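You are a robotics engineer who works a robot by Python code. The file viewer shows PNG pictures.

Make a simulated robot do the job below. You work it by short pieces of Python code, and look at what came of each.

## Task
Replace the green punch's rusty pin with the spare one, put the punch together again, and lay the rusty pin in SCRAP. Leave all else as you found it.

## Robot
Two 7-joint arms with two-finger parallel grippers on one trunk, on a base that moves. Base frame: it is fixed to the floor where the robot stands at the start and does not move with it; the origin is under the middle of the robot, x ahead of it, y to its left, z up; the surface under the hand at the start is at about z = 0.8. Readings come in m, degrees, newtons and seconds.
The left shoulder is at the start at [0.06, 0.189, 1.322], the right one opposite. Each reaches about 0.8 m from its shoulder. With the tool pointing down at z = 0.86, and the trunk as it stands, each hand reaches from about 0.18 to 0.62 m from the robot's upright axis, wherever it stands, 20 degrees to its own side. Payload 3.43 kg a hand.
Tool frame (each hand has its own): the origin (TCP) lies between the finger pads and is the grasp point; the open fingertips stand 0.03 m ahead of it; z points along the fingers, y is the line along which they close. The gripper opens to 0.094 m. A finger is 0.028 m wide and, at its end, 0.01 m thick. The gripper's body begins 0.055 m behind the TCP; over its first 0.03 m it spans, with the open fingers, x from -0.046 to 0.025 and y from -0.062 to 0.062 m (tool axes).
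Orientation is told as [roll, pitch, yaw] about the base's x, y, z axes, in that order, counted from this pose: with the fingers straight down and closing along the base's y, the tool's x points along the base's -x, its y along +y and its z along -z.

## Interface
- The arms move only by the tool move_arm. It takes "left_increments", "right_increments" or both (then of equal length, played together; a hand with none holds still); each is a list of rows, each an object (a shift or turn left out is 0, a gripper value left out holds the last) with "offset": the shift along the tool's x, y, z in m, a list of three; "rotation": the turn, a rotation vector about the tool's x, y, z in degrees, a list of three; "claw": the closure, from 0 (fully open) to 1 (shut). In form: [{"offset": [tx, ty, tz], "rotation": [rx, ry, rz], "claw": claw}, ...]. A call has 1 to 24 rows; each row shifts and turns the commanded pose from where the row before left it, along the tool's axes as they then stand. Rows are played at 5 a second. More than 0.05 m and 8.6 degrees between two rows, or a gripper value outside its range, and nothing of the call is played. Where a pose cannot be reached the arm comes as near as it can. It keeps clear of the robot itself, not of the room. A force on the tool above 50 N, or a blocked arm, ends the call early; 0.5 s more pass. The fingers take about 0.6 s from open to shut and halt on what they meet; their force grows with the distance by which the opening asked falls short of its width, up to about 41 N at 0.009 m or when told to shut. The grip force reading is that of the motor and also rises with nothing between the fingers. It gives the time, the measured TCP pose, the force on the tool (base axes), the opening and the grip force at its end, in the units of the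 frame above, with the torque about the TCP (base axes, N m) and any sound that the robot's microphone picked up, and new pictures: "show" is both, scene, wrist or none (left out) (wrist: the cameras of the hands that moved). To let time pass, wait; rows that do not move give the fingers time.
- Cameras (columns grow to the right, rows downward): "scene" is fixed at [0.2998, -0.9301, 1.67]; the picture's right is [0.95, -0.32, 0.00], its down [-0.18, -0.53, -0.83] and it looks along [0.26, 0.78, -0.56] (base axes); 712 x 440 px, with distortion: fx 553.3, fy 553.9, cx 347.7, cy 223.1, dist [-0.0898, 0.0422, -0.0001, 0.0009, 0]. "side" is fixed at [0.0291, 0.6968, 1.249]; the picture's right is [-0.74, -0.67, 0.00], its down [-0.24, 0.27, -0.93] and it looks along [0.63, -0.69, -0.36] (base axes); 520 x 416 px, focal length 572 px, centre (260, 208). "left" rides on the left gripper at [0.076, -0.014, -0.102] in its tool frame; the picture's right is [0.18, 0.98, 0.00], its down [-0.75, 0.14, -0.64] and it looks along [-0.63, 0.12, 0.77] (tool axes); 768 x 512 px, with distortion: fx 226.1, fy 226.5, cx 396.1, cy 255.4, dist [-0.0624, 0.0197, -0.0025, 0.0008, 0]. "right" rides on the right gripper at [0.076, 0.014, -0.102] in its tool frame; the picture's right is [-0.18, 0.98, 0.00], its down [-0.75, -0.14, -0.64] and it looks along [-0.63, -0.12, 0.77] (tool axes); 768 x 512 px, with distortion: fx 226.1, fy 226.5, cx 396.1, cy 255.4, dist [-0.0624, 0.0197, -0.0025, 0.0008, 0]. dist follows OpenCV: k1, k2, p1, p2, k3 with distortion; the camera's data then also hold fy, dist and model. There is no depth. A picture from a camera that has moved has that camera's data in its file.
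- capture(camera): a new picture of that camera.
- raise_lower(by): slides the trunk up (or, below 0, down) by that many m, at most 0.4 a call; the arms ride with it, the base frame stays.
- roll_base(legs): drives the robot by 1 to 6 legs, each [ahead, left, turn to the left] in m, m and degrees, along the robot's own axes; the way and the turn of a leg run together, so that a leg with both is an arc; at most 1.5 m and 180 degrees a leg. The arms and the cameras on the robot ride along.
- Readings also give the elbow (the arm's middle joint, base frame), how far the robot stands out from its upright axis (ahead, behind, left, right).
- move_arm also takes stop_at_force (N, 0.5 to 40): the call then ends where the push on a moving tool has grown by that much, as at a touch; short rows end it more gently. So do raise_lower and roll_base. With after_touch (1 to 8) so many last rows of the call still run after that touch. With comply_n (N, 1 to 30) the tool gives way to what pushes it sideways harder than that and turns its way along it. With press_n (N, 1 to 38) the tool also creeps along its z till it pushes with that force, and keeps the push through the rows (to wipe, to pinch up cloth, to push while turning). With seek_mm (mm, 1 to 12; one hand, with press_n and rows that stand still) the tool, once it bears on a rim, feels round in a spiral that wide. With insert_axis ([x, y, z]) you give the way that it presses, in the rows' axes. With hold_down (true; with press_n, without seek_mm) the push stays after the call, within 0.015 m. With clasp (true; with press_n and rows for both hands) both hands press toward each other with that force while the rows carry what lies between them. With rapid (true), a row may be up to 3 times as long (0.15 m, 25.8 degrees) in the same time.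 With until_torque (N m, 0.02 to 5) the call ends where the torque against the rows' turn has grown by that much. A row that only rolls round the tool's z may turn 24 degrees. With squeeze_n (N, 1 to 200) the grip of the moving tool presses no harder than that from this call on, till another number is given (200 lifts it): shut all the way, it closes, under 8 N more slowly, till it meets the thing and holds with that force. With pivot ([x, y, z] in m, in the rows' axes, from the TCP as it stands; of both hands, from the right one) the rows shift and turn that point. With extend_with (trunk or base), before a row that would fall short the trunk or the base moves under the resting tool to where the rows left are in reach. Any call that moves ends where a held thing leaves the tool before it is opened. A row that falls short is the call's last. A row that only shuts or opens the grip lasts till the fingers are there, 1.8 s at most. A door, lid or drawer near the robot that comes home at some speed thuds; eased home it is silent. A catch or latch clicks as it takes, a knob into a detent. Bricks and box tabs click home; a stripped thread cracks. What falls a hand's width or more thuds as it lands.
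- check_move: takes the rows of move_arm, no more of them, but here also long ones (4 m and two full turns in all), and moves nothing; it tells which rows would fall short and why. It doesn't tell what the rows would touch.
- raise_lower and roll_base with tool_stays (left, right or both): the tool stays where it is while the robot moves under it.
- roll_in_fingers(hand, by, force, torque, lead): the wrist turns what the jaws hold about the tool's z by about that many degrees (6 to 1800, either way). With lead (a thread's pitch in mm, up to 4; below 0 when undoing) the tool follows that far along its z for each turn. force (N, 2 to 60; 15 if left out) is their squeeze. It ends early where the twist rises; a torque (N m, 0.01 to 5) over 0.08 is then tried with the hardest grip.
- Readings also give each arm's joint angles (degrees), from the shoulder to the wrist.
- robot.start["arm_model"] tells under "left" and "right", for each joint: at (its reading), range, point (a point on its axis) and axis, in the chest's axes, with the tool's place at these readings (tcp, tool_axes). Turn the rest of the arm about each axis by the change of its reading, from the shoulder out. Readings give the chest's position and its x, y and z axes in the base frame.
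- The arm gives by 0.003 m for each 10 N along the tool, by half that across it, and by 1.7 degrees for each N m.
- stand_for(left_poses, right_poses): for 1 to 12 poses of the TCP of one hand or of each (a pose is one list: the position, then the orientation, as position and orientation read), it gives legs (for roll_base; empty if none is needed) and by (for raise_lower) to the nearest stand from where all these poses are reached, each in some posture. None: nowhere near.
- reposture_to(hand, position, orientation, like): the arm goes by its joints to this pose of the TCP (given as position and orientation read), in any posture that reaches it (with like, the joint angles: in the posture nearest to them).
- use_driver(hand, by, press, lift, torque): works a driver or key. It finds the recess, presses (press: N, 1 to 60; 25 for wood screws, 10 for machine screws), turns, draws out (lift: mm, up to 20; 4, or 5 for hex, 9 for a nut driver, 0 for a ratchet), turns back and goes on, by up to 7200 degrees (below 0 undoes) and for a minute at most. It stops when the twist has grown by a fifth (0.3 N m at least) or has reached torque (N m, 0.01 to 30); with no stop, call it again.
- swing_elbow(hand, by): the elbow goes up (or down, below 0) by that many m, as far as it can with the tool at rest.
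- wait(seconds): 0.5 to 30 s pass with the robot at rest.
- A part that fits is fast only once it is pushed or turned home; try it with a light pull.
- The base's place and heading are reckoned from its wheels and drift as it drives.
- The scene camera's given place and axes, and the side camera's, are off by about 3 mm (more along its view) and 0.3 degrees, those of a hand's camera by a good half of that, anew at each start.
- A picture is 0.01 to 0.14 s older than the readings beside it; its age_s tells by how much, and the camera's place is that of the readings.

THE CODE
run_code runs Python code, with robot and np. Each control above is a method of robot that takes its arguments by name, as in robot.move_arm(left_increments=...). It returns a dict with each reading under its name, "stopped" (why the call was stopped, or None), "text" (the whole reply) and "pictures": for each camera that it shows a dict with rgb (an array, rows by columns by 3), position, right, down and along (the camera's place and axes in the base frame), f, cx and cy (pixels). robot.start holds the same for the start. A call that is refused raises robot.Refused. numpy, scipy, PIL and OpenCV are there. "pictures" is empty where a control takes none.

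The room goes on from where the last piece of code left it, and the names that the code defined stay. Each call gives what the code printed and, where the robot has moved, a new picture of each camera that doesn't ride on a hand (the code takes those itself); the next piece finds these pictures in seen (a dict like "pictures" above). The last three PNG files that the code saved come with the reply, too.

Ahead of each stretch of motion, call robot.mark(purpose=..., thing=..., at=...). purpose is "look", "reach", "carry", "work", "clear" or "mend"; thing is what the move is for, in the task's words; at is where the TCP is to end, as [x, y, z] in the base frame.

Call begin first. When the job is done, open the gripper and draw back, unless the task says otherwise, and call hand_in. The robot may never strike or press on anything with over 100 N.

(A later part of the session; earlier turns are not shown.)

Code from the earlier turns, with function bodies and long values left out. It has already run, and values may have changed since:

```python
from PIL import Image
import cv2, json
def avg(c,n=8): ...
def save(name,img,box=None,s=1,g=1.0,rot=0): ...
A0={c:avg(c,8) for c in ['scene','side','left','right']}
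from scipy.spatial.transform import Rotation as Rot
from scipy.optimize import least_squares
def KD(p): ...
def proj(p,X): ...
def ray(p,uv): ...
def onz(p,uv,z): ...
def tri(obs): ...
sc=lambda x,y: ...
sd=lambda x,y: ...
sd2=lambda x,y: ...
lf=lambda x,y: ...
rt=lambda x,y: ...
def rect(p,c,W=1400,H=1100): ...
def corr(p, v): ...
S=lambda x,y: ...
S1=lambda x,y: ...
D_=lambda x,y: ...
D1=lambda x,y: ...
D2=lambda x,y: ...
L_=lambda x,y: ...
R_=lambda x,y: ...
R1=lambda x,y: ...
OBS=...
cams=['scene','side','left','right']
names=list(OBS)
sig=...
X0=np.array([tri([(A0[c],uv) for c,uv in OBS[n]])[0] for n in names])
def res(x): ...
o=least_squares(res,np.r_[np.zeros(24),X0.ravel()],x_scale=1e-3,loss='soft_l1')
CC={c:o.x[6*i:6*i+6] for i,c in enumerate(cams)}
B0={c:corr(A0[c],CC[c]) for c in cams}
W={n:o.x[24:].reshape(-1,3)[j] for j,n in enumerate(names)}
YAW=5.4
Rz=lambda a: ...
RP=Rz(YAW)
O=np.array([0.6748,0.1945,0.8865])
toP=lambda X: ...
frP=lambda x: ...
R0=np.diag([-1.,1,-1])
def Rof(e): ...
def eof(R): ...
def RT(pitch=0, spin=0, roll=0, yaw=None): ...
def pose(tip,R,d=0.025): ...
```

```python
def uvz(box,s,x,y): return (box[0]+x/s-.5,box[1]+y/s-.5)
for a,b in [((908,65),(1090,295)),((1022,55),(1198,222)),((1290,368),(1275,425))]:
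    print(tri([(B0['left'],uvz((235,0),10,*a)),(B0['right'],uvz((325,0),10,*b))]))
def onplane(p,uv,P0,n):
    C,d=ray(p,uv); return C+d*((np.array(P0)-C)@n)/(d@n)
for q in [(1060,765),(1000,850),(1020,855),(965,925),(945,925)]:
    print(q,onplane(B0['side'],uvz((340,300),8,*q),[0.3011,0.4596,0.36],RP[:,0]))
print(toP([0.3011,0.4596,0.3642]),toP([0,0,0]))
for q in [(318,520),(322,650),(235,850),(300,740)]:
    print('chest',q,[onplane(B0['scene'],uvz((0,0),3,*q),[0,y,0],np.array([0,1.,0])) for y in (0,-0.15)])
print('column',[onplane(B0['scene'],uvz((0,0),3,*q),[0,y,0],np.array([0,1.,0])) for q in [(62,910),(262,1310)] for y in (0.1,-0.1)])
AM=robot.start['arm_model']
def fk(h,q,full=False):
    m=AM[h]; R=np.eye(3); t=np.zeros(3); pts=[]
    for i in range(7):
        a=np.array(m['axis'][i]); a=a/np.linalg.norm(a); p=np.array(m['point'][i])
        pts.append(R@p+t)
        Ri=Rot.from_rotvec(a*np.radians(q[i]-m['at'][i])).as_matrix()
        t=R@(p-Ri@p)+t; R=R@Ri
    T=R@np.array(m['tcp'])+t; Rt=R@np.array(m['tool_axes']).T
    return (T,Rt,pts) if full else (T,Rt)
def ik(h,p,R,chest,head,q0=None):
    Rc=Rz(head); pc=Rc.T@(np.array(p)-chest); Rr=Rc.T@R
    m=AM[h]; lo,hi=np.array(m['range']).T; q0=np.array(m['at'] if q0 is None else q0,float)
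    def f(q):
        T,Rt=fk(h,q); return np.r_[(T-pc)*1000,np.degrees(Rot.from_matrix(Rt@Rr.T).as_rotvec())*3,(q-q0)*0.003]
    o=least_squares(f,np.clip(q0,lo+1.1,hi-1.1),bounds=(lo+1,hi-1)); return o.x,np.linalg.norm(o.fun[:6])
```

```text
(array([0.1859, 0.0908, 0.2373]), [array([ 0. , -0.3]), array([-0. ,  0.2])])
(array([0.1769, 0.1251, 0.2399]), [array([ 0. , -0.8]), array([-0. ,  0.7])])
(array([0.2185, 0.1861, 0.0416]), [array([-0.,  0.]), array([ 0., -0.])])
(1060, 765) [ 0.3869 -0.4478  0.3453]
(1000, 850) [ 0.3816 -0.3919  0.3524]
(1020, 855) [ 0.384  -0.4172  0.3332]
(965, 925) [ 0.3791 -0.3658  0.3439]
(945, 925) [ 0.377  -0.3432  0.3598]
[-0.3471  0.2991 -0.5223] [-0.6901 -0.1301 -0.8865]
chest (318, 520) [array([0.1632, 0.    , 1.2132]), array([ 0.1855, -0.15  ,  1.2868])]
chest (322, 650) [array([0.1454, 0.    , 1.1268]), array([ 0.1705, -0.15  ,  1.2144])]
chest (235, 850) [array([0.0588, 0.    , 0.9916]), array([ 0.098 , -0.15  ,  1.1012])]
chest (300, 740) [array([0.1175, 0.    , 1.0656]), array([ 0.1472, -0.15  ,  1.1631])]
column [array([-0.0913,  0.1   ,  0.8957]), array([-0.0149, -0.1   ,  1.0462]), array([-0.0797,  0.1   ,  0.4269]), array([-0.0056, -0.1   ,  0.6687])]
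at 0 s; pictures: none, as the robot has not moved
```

```python
def tcp(tip,R,d=0.025): return frP(tip)-R[:,2]*d
# right: camera toward +v, fingers lean toward +v
Rr=RT(20,-90,45); print((RP.T@Rr).T)
Rl=RT(-10.6,-90); print((RP.T@Rl).T)
Rs=RT(45,0,0,yaw=YAW-60)
PL={'bar':([-0.07,0,0.013],Rl),'barup':([-0.07,0,0.08],Rl),'board':([-0.15,0.228,-0.075],RT(0,-90)),'pin':([-0.026,-0.04,-0.008],RT(0)),'pinup':([-0.026,-0.04,0.06],RT(0)),'spare':([-0.031,0.228,-0.04],RT(0)),'scrap':([-0.12,-0.22,-0.055],Rs)}
PR={'rod':([0,-0.063,0],Rr),'out':([0,-0.21,0],Rr)}
for u,v,dz in [(-0.49,-0.03,0),(-0.46,-0.03,0),(-0.46,-0.07,0),(-0.49,-0.03,-0.08)]:
    ch=frP([u,v,0]); ch[2]=1.3205+dz
    print('stand',u,v,dz,ch)
    for h,PP in (('left',PL),('right',PR)):
        for k,(t,R) in PP.items():
            q,e=ik(h,tcp(t,R),R,ch,YAW); pts=fk(h,q,True)[2]
            print('  ',h,k,np.round(q),round(e,2),'elbow',toP(ch+RP@pts[3]).round(2),'wrist',toP(ch+RP@pts[5]).round(2))
```

```text
[[-0.2418  0.7071  0.6645]
 [ 0.9397  0.      0.342 ]
 [ 0.2418  0.7071 -0.6645]]
[[-0.      1.      0.    ]
 [ 0.9829  0.     -0.184 ]
 [-0.184  -0.     -0.9829]]
stand -0.49 -0.03 0 [0.1898 0.1185 1.3205]
   left bar [-21.  67.  17.  76.   8.  31. -76.] 0.0 elbow [-0.15  0.05  0.48] wrist [-0.03  0.    0.24]
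   left barup [-21.  55.  18.  83.   7.  34. -75.] 0.0 elbow [-0.16  0.05  0.54] wrist [-0.03  0.    0.31]
   left board [  14.   68.   34.   87.   -0.   -8. -104.] 0.0 elbow [-0.14  0.23  0.43] wrist [-0.15  0.23  0.16]
   left pin [-26.  73.  14.  70.   0.  23.  26.] 0.0 elbow [-0.15  0.02  0.46] wrist [-0.03 -0.04  0.22]
   left pinup [-26.  61.  15.  78.   0.  26.  26.] 0.0 elbow [-0.16  0.03  0.52] wrist [-0.03 -0.04  0.29]
   left spare [ 10.  72.  19.  75.   0.  14. -10.] 0.0 elbow [-0.13  0.21  0.44] wrist [-0.03  0.23  0.19]
   left scrap [ -46.   65.   76.   21.  159.   28. -171.] 0.0 elbow [-0.28  0.    0.36] wrist [-0.2  -0.08  0.11]
   right rod [  1.  70.  35.  64.  99.  46. -13.] 0.0 elbow [-0.14 -0.22  0.41] wrist [-0.06 -0.23  0.15]
   right out [22. 78. 23. 65. 74. 51. -8.] 0.0 elbow [-0.15 -0.33  0.41] wrist [-0.06 -0.37  0.15]
stand -0.46 -0.03 0 [0.2197 0.1213 1.3205]
   left bar [-23.  62.  22.  81.  10.  25. -76.] 0.0 elbow [-0.12  0.04  0.49] wrist [-0.03  0.    0.24]
   left barup [-23.  51.  21.  89.   9.  29. -75.] 0.0 elbow [-0.14  0.05  0.55] wrist [-0.03  0.    0.31]
   left board [  16.   67.   37.   90.   -0.  -14. -105.] 0.0 elbow [-0.12  0.24  0.43] wrist [-0.15  0.23  0.16]
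   left pin [-28.  68.  18.  76.   0.  18.  28.] 0.0 elbow [-0.13  0.01  0.47] wrist [-0.03 -0.04  0.22]
   left pinup [-28.  57.  19.  84.   0.  21.  28.] 0.0 elbow [-0.14  0.02  0.53] wrist [-0.03 -0.04  0.29]
   left spare [ 11.  69.  23.  80.   0.   8. -11.] 0.0 elbow [-0.1   0.21  0.45] wrist [-0.03  0.23  0.19]
   left scrap [ -50.   64.   90.    5.  162.   25. -171.] 0.01 elbow [-0.29  0.02  0.35] wrist [-0.2  -0.08  0.11]
   right rod [  1.  66.  42.  67. 103.  47. -20.] 0.0 elbow [-0.12 -0.22  0.42] wrist [-0.06 -0.23  0.15]
   right out [ 24.  73.  29.  69.  77.  50. -15.] 0.0 elbow [-0.13 -0.34  0.41] wrist [-0.06 -0.37  0.15]
stand -0.46 -0.07 0 [0.2234 0.0815 1.3205]
   left bar [-17.  60.  24.  83.   8.  23. -80.] 0.0 elbow [-0.12  0.03  0.5 ] wrist [-0.03  0.    0.24]
   left barup [-17.  49.  23.  91.   7.  27. -79.] 0.0 elbow [-0.13  0.03  0.56] wrist [-0.03  0.    0.31]
   left board [  24.   67.   36.   88.   -0.  -11. -114.] 0.0 elbow [-0.13  0.24  0.43] wrist [-0.15  0.23  0.16]
   left pin [-23.  66.  20.  79.   0.  15.  23.] 0.0 elbow [-0.12 -0.    0.48] wrist [-0.03 -0.04  0.22]
   left pinup [-23.  54.  21.  87.   0.  18.  23.] 0.0 elbow [-0.13  0.    0.54] wrist [-0.03 -0.04  0.29]
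   left spare [ 17.  70.  22.  79.   0.  10. -17.] 0.0 elbow [-0.11  0.2   0.45] wrist [-0.03  0.23  0.19]
   left scrap [ -44.   59.   94.   12.  157.   31. -171.] 1.3 elbow [-0.27 -0.01  0.36] wrist [-0.2  -0.08  0.11]
   right rod [ -6.  66.  43.  66. 109.  46. -20.] 0.0 elbow [-0.12 -0.23  0.42] wrist [-0.06 -0.23  0.15]
   right out [ 18.  70.  34.  69.  84.  49. -17.] 0.0 elbow [-0.12 -0.35  0.42] wrist [-0.06 -0.37  0.15]
stand -0.49 -0.03 -0.08 [0.1898 0.1185 1.2405]
   left bar [-21.  53.  17.  84.   7.  35. -75.] 0.0 elbow [-0.16  0.05  0.47] wrist [-0.03  0.    0.24]
   left barup [-21.  44.  16.  89.   6.  41. -74.] 0.0 elbow [-0.19  0.06  0.52] wrist [-0.03  0.    0.31]
   left board [  14.   51.   36.   99.   -0.   -6. -104.] 0.0 elbow [-0.16  0.23  0.43] wrist [-0.15  0.23  0.16]
   left pin [-26.  59.  15.  79.   0.  27.  26.] 0.0 elbow [-0.16  0.03  0.45] wrist [-0.03 -0.04  0.22]
   left pinup [-26.  49.  14.  84.   0.  32.  26.] 0.0 elbow [-0.18  0.04  0.5 ] wrist [-0.03 -0.04  0.29]
   left spare [ 10.  57.  21.  85.   0.  17. -10.] 0.0 elbow [-0.14  0.21  0.44] wrist [-0.03  0.23  0.19]
   left scrap [ -46.   41.   83.   38.  159.   28. -171.] 0.0 elbow [-0.28  0.    0.36] wrist [-0.2  -0.08  0.11]
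   right rod [  1.  53.  40.  75.  96.  46. -10.] 0.0 elbow [-0.15 -0.22  0.41] wrist [-0.06 -0.23  0.15]
   right out [22. 61. 27. 76. 73. 51. -7.] 0.0 elbow [-0.16 -0.33  0.4 ] wrist [-0.06 -0.37  0.15]
at 0 s; pictures: none, as the robot has not moved
```

```python
robot.mark(purpose="reach",thing="green punch",at=[0.585,0.448,1.107])
r=robot.roll_base(legs=[[0.205,0.105,0]])
print(r['text'])
ST=r
A1={c:avg(c,6) for c in cams}
save('a.png',A1['left']['rgb'],(0,0,768,330),s=2,g=0.8)
save('b.png',A1['right']['rgb'],(0,0,768,330),s=2,g=0.8)
save('c.png',A1['right']['rgb'],(470,100,640,260),s=8,g=0.8,rot=2)
```

```text
t: 2.3
left_position: [0.5863, 0.4482, 1.1058]
left_orientation: [-0.1, 0.2, -0.2]
left_contact_force: [-0.8, 0.6, 0.6]
left_wrist_torque: [-0.01, -0.01, -0.01]
left_opening: 0.0938
left_grasp_force: 0.1
left_joint angles: [25.9, 26.5, 20.7, 108.7, 0.1, 24.1, -26.0]
left_elbow: [0.4543, 0.3834, 1.5471]
right_position: [0.549, 0.0445, 1.1294]
right_orientation: [-0.1, 0.1, -0.2]
right_contact_force: [0.3, 0.3, 0.2]
right_wrist_torque: [0.03, 0.01, 0.0]
right_opening: 0.094
right_grasp_force: 0.0
right_joint angles: [-24.2, 18.2, 20.9, 118.9, -0.1, 22.1, 24.3]
right_elbow: [0.4231, -0.0113, 1.5727]
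trunk travel left (down, up): [-0.894, 0.096]
robot x, y, heading: [0.2031, 0.1063, -0.1]
stands out: [0.433, 0.262, 0.406, 0.274]
chest position: [0.2069, 0.1076, 1.3204]
chest axes: [[1.0, -0.0033, -0.002], [0.0033, 1.0, -0.0011], [0.002, 0.0011, 1.0]]
at 2 s; pictures: scene, side, a.png, b.png, c.png
```

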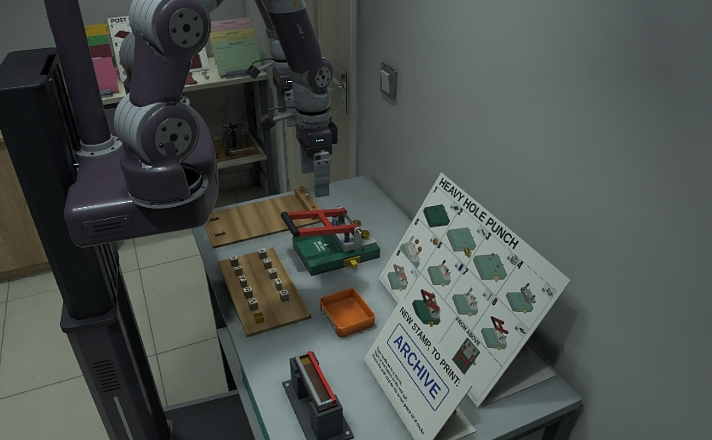

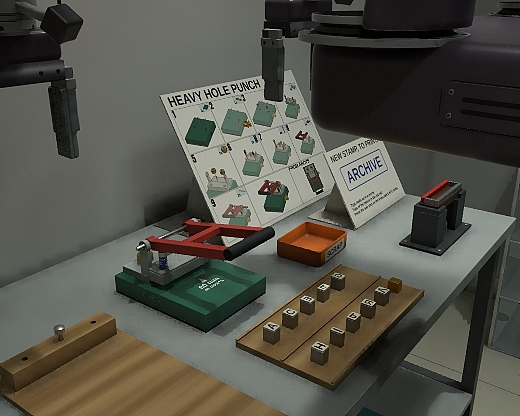

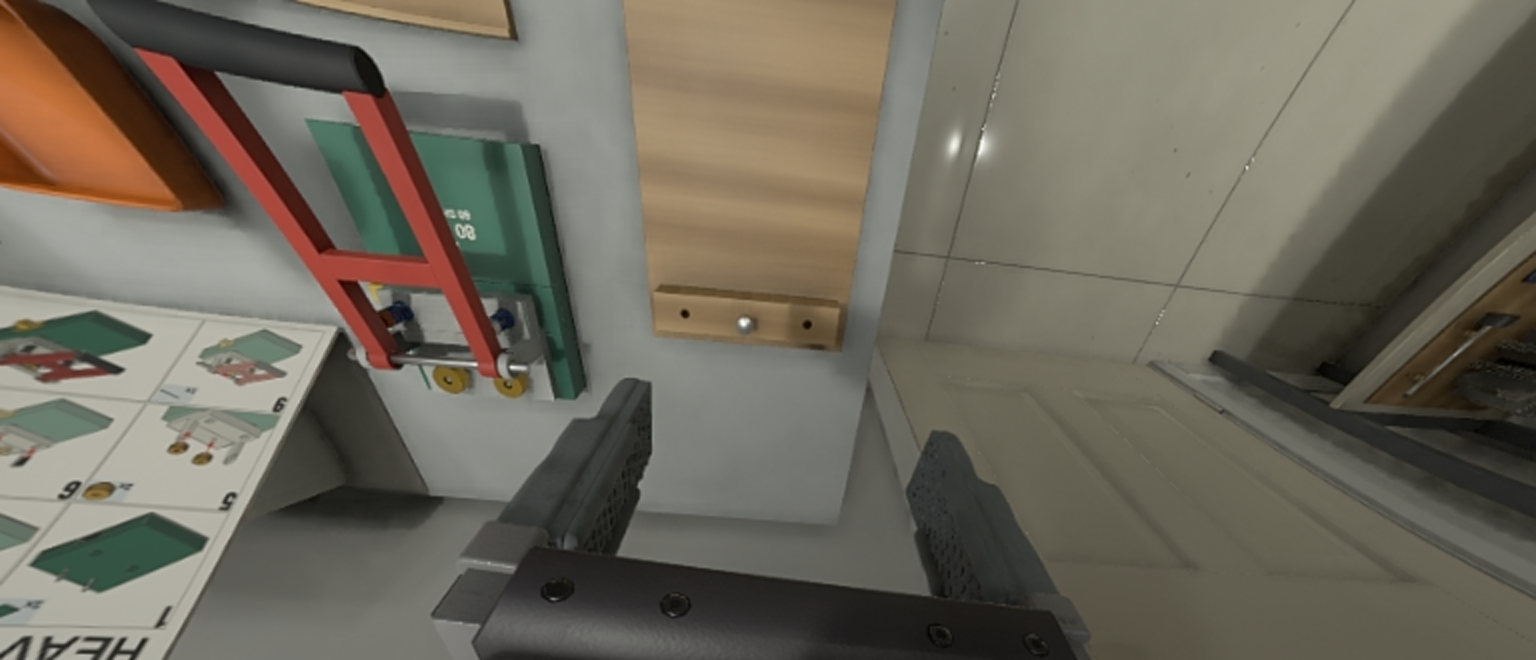

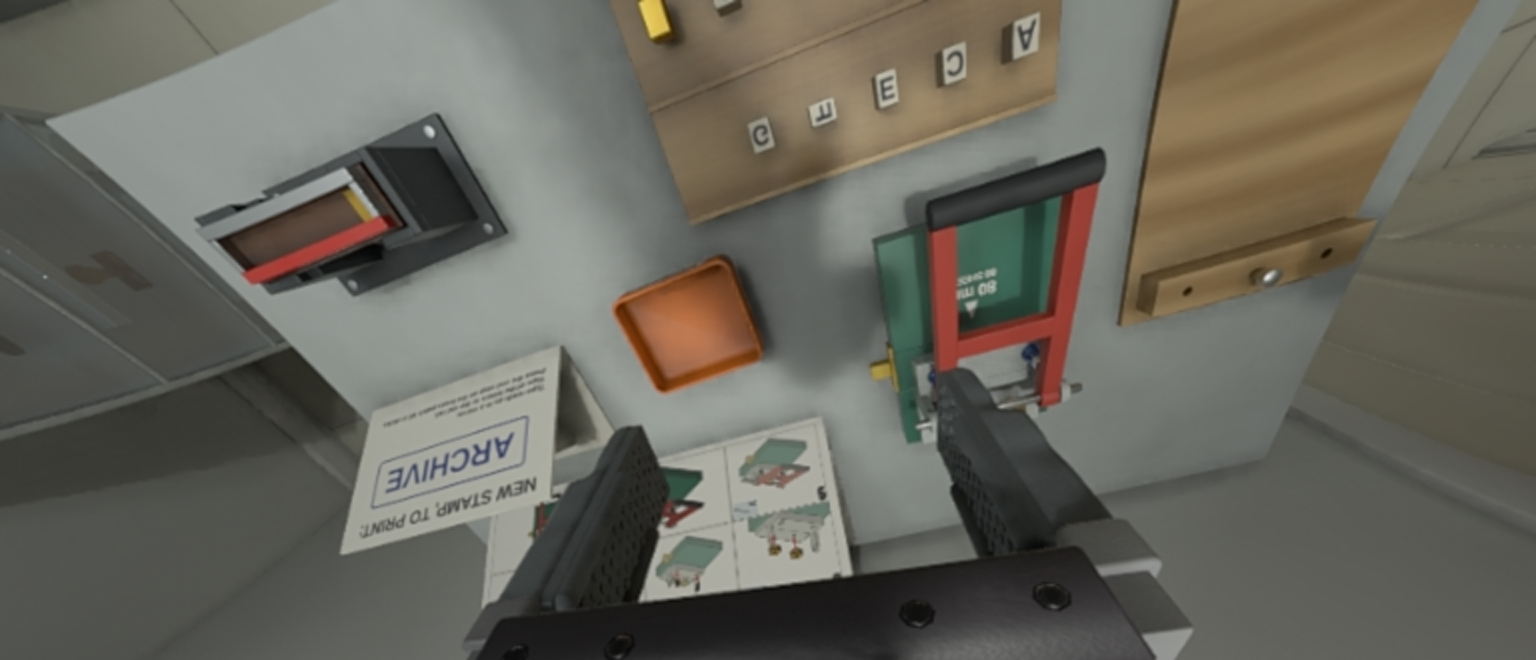

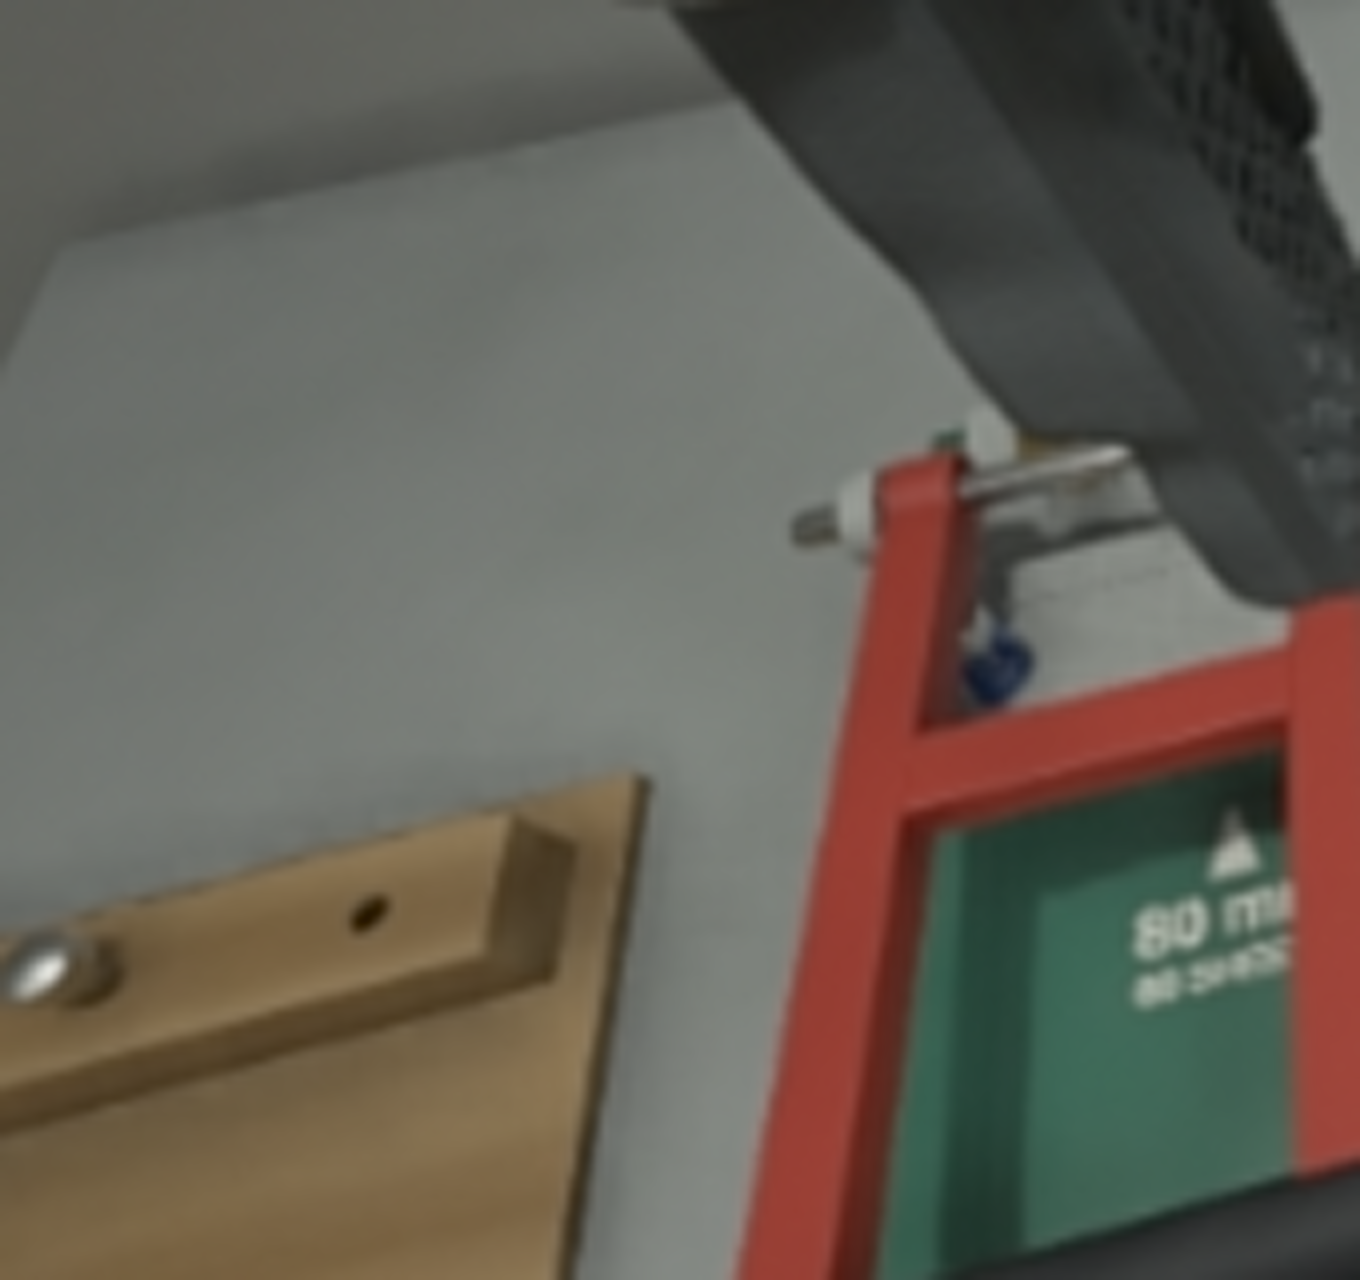

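```python
r=robot.capture(camera='left'); print(r['text']); print(list(r.keys()))
print({k:v for k,v in A1['left'].items() if k!='rgb'})
save('a.png',A1['left']['rgb'],(140,105,305,210),s=9,g=0.75)
save('b.png',A1['right']['rgb'],(425,65,565,230),s=8,g=0.75)
save('c.png',A1['left']['rgb'],(315,130,435,190),s=10,g=0.8)
```

```text
taken
['stopped', 'text', 'taken', 'pictures']
{'position': array([0.5089, 0.4366, 1.2079]), 'right': array([-0.1804,  0.9836, -0.0015]), 'down': array([0.7569, 0.1398, 0.6384]), 'along': array([ 0.6281,  0.1141, -0.7697]), 'f': 226.1, 'cx': 396.1, 'cy': 255.4, 'fy': 226.5, 'dist': array([-0.0624,  0.0197, -0.0025,  0.0008,  0.    ]), 'model': 'radial', 'age_s': 0.037}
at 2 s; pictures: a.png, b.png, c.png
```

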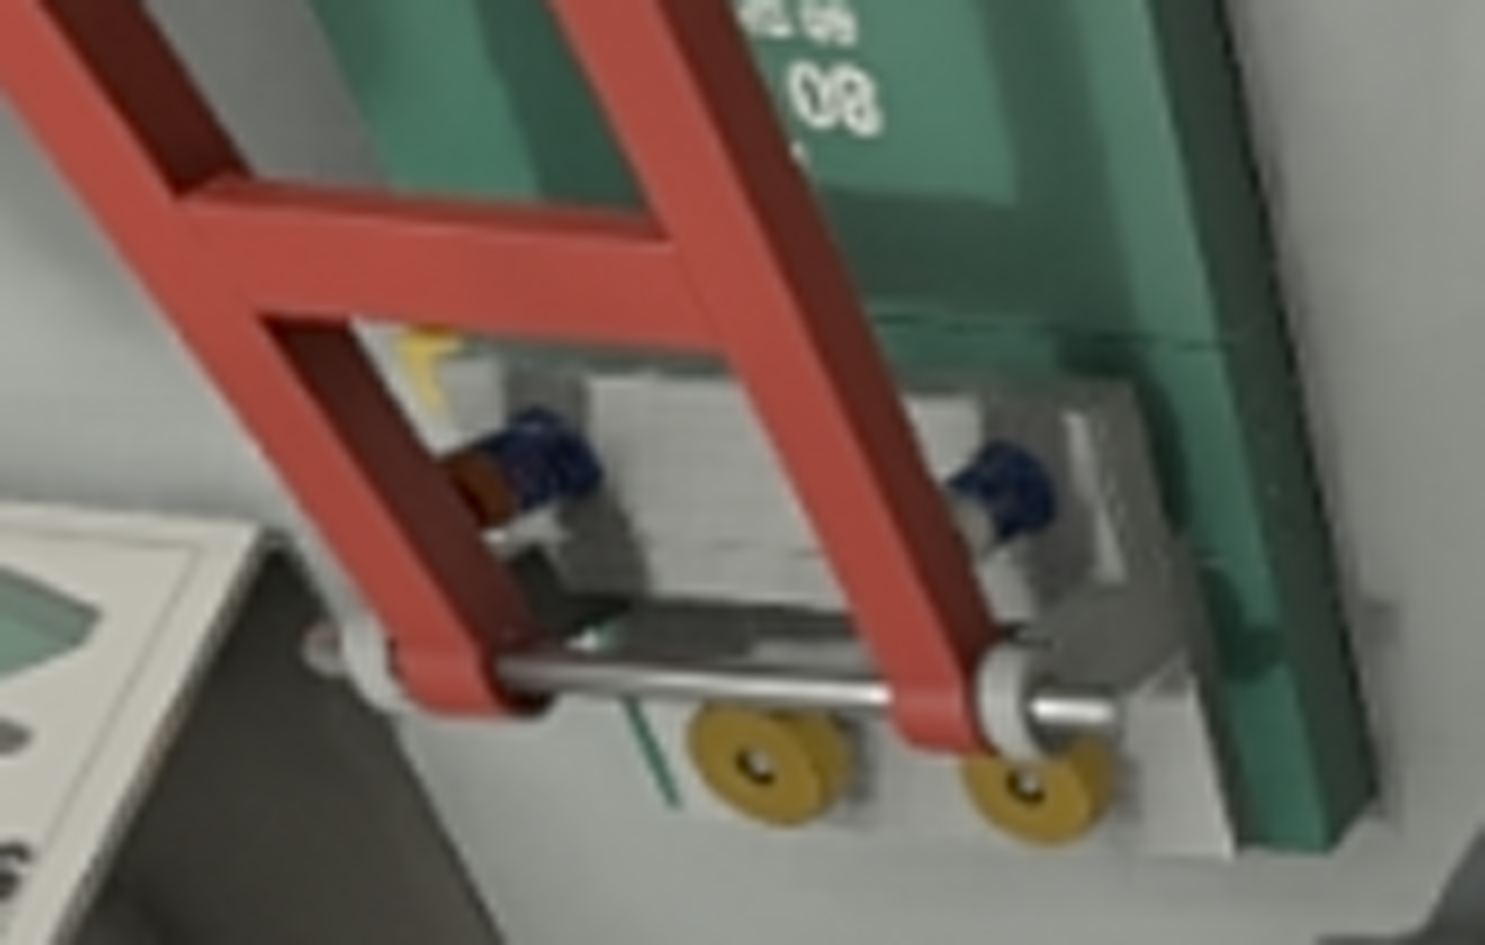

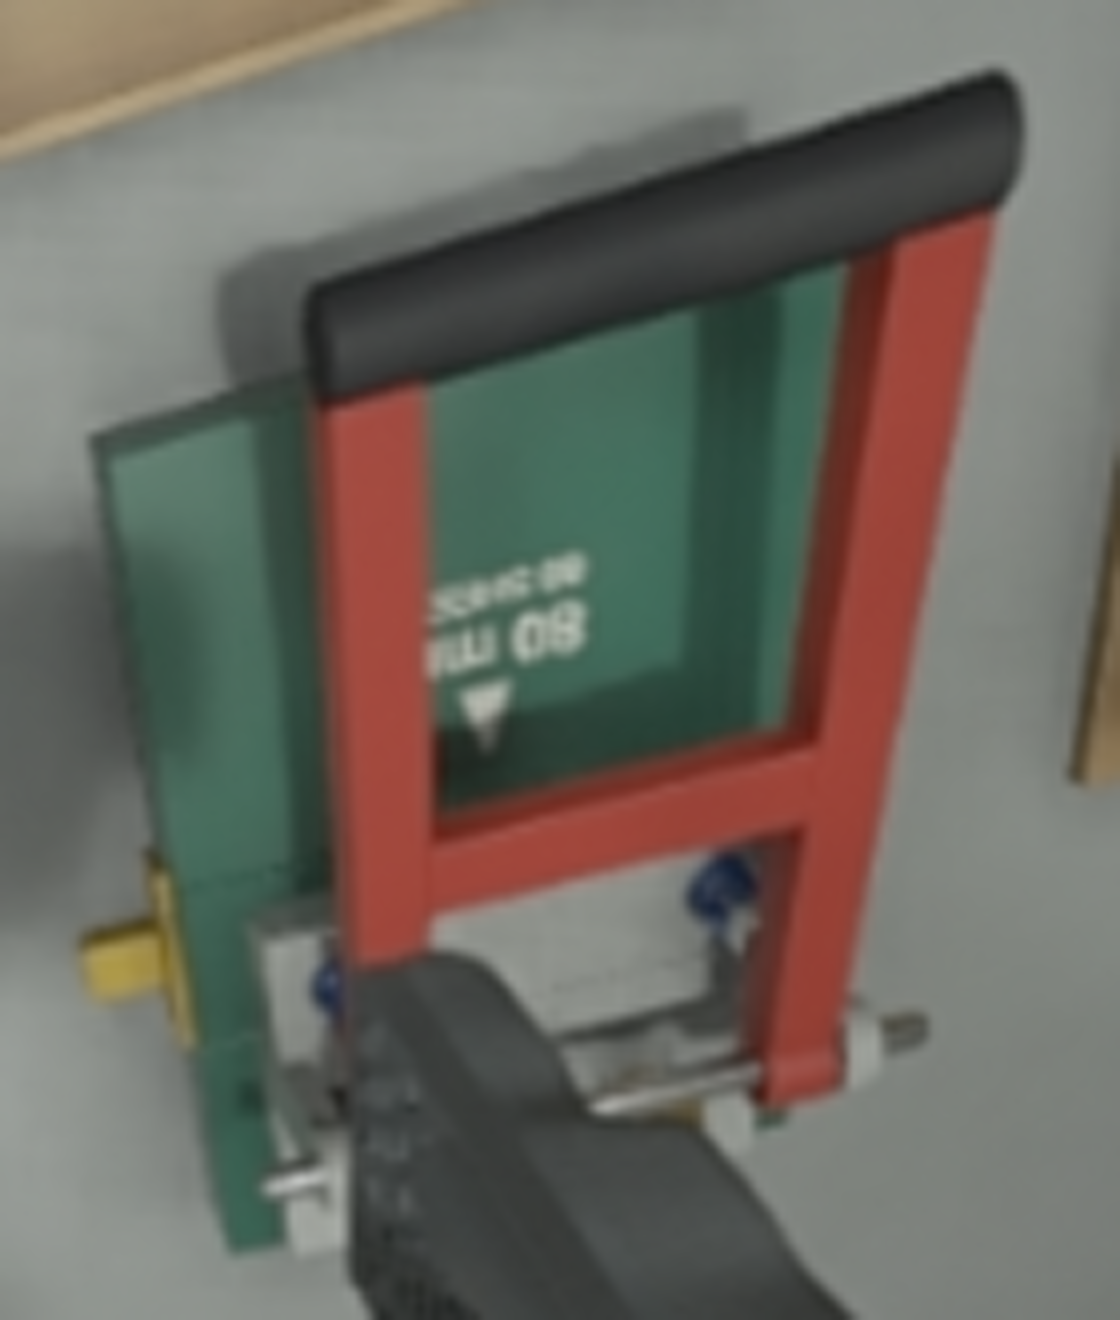

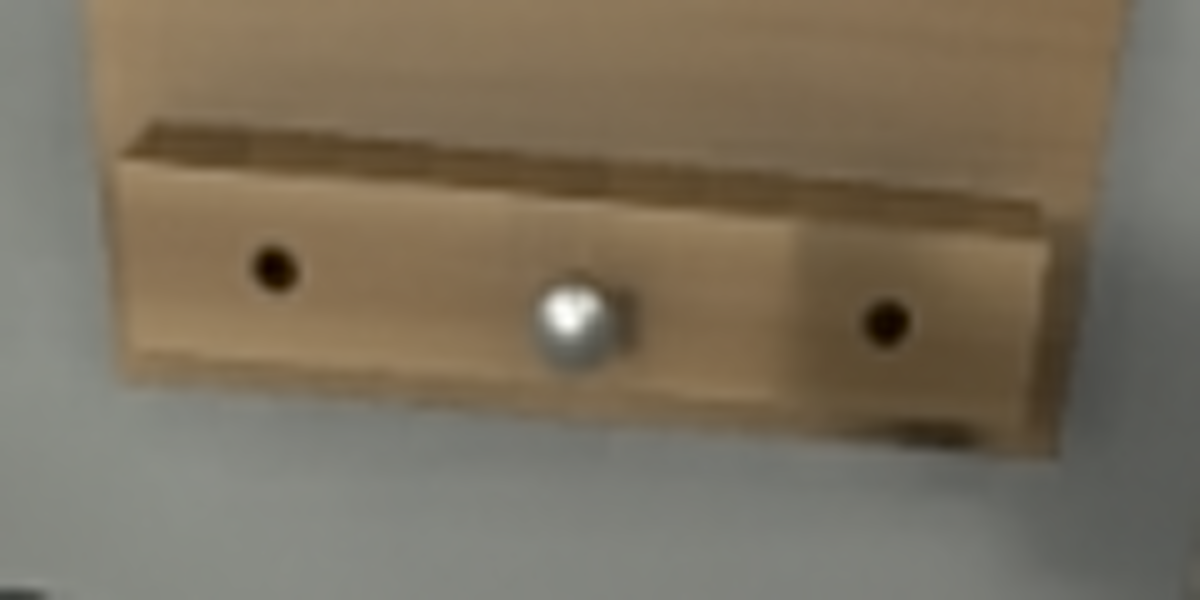

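```python
# nominal camera in the tool frame
def toolpose(r,h): return np.array(r[h+'_position'],float),Rof(r[h+'_orientation'])
CT={}
for h in ('left','right'):
    p,R=toolpose(robot.start,h); K,D,Rc,C=KD(A0[h])
    q=dict(A0[h]); q['position']=R.T@(C-p); q['right'],q['down'],q['along']=Rc@R; CT[h]=q
    print(h,q['position'],q['right'],q['down'],q['along'])
def draw(name,p,box,s,lines=(),pts=(),g=0.7,img=None,ret=False):
    a=np.clip(np.asarray(p['rgb'] if img is None else img,float),0,255); a=255*(a/255)**g
    a=a[box[1]:box[3],box[0]:box[2]]; a=np.clip(cv2.resize(a,None,fx=s,fy=s,interpolation=cv2.INTER_CUBIC),0,255).astype(np.uint8).copy()
    f=lambda X:((proj(p,X)+.5-np.array(box[:2]))*s-.5)
    for L in lines:
        L=np.array(L,float); L=np.concatenate([np.linspace(L[i],L[i+1],5) for i in range(len(L)-1)])
        cv2.polylines(a,[np.round(np.clip(f(L),-1e5,1e5)*16).astype(np.int32)],False,(0,255,255),1,cv2.LINE_AA,4)
    for X in pts:
        cv2.circle(a,tuple(np.round(np.clip(f(X)[0],-1e5,1e5)).astype(int).tolist()),3,(255,0,255),-1)
    if ret: return a
    Image.fromarray(a).save(name)
def fingers(w):
    L=[]
    for sg in (-1,1):
        y=sg*w/2; y2=sg*(w/2+0.01)
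        L+=[[[.014,y,-.03],[.014,y,.03],[-.014,y,.03],[-.014,y,-.03]],[[.014,y,.03],[.014,y2,.03],[.014,y2,0.005]]]
    return L
draw('a.png',CT['left'],(240,170,560,345),5,fingers(.0938),g=0.55)
draw('b.png',CT['right'],(240,170,560,345),5,fingers(.094),g=0.55)
p,R=toolpose(robot.start,'left')
draw('c.png',B0['side'],(160,60,310,220),8,[np.array(L)@R.T+p for L in fingers(.0938)],g=0.6)
```

```text
left [ 0.0781 -0.0117 -0.1005] [0.1842 0.9829 0.003 ] [-0.7528  0.1431 -0.6425] [-0.6319  0.1161  0.7663]
right [ 0.0768  0.0172 -0.102 ] [-0.1849  0.9828  0.0002] [-0.7537 -0.1417 -0.6418] [-0.6307 -0.1188  0.7669]
at 2 s; pictures: a.png, b.png, c.png
```

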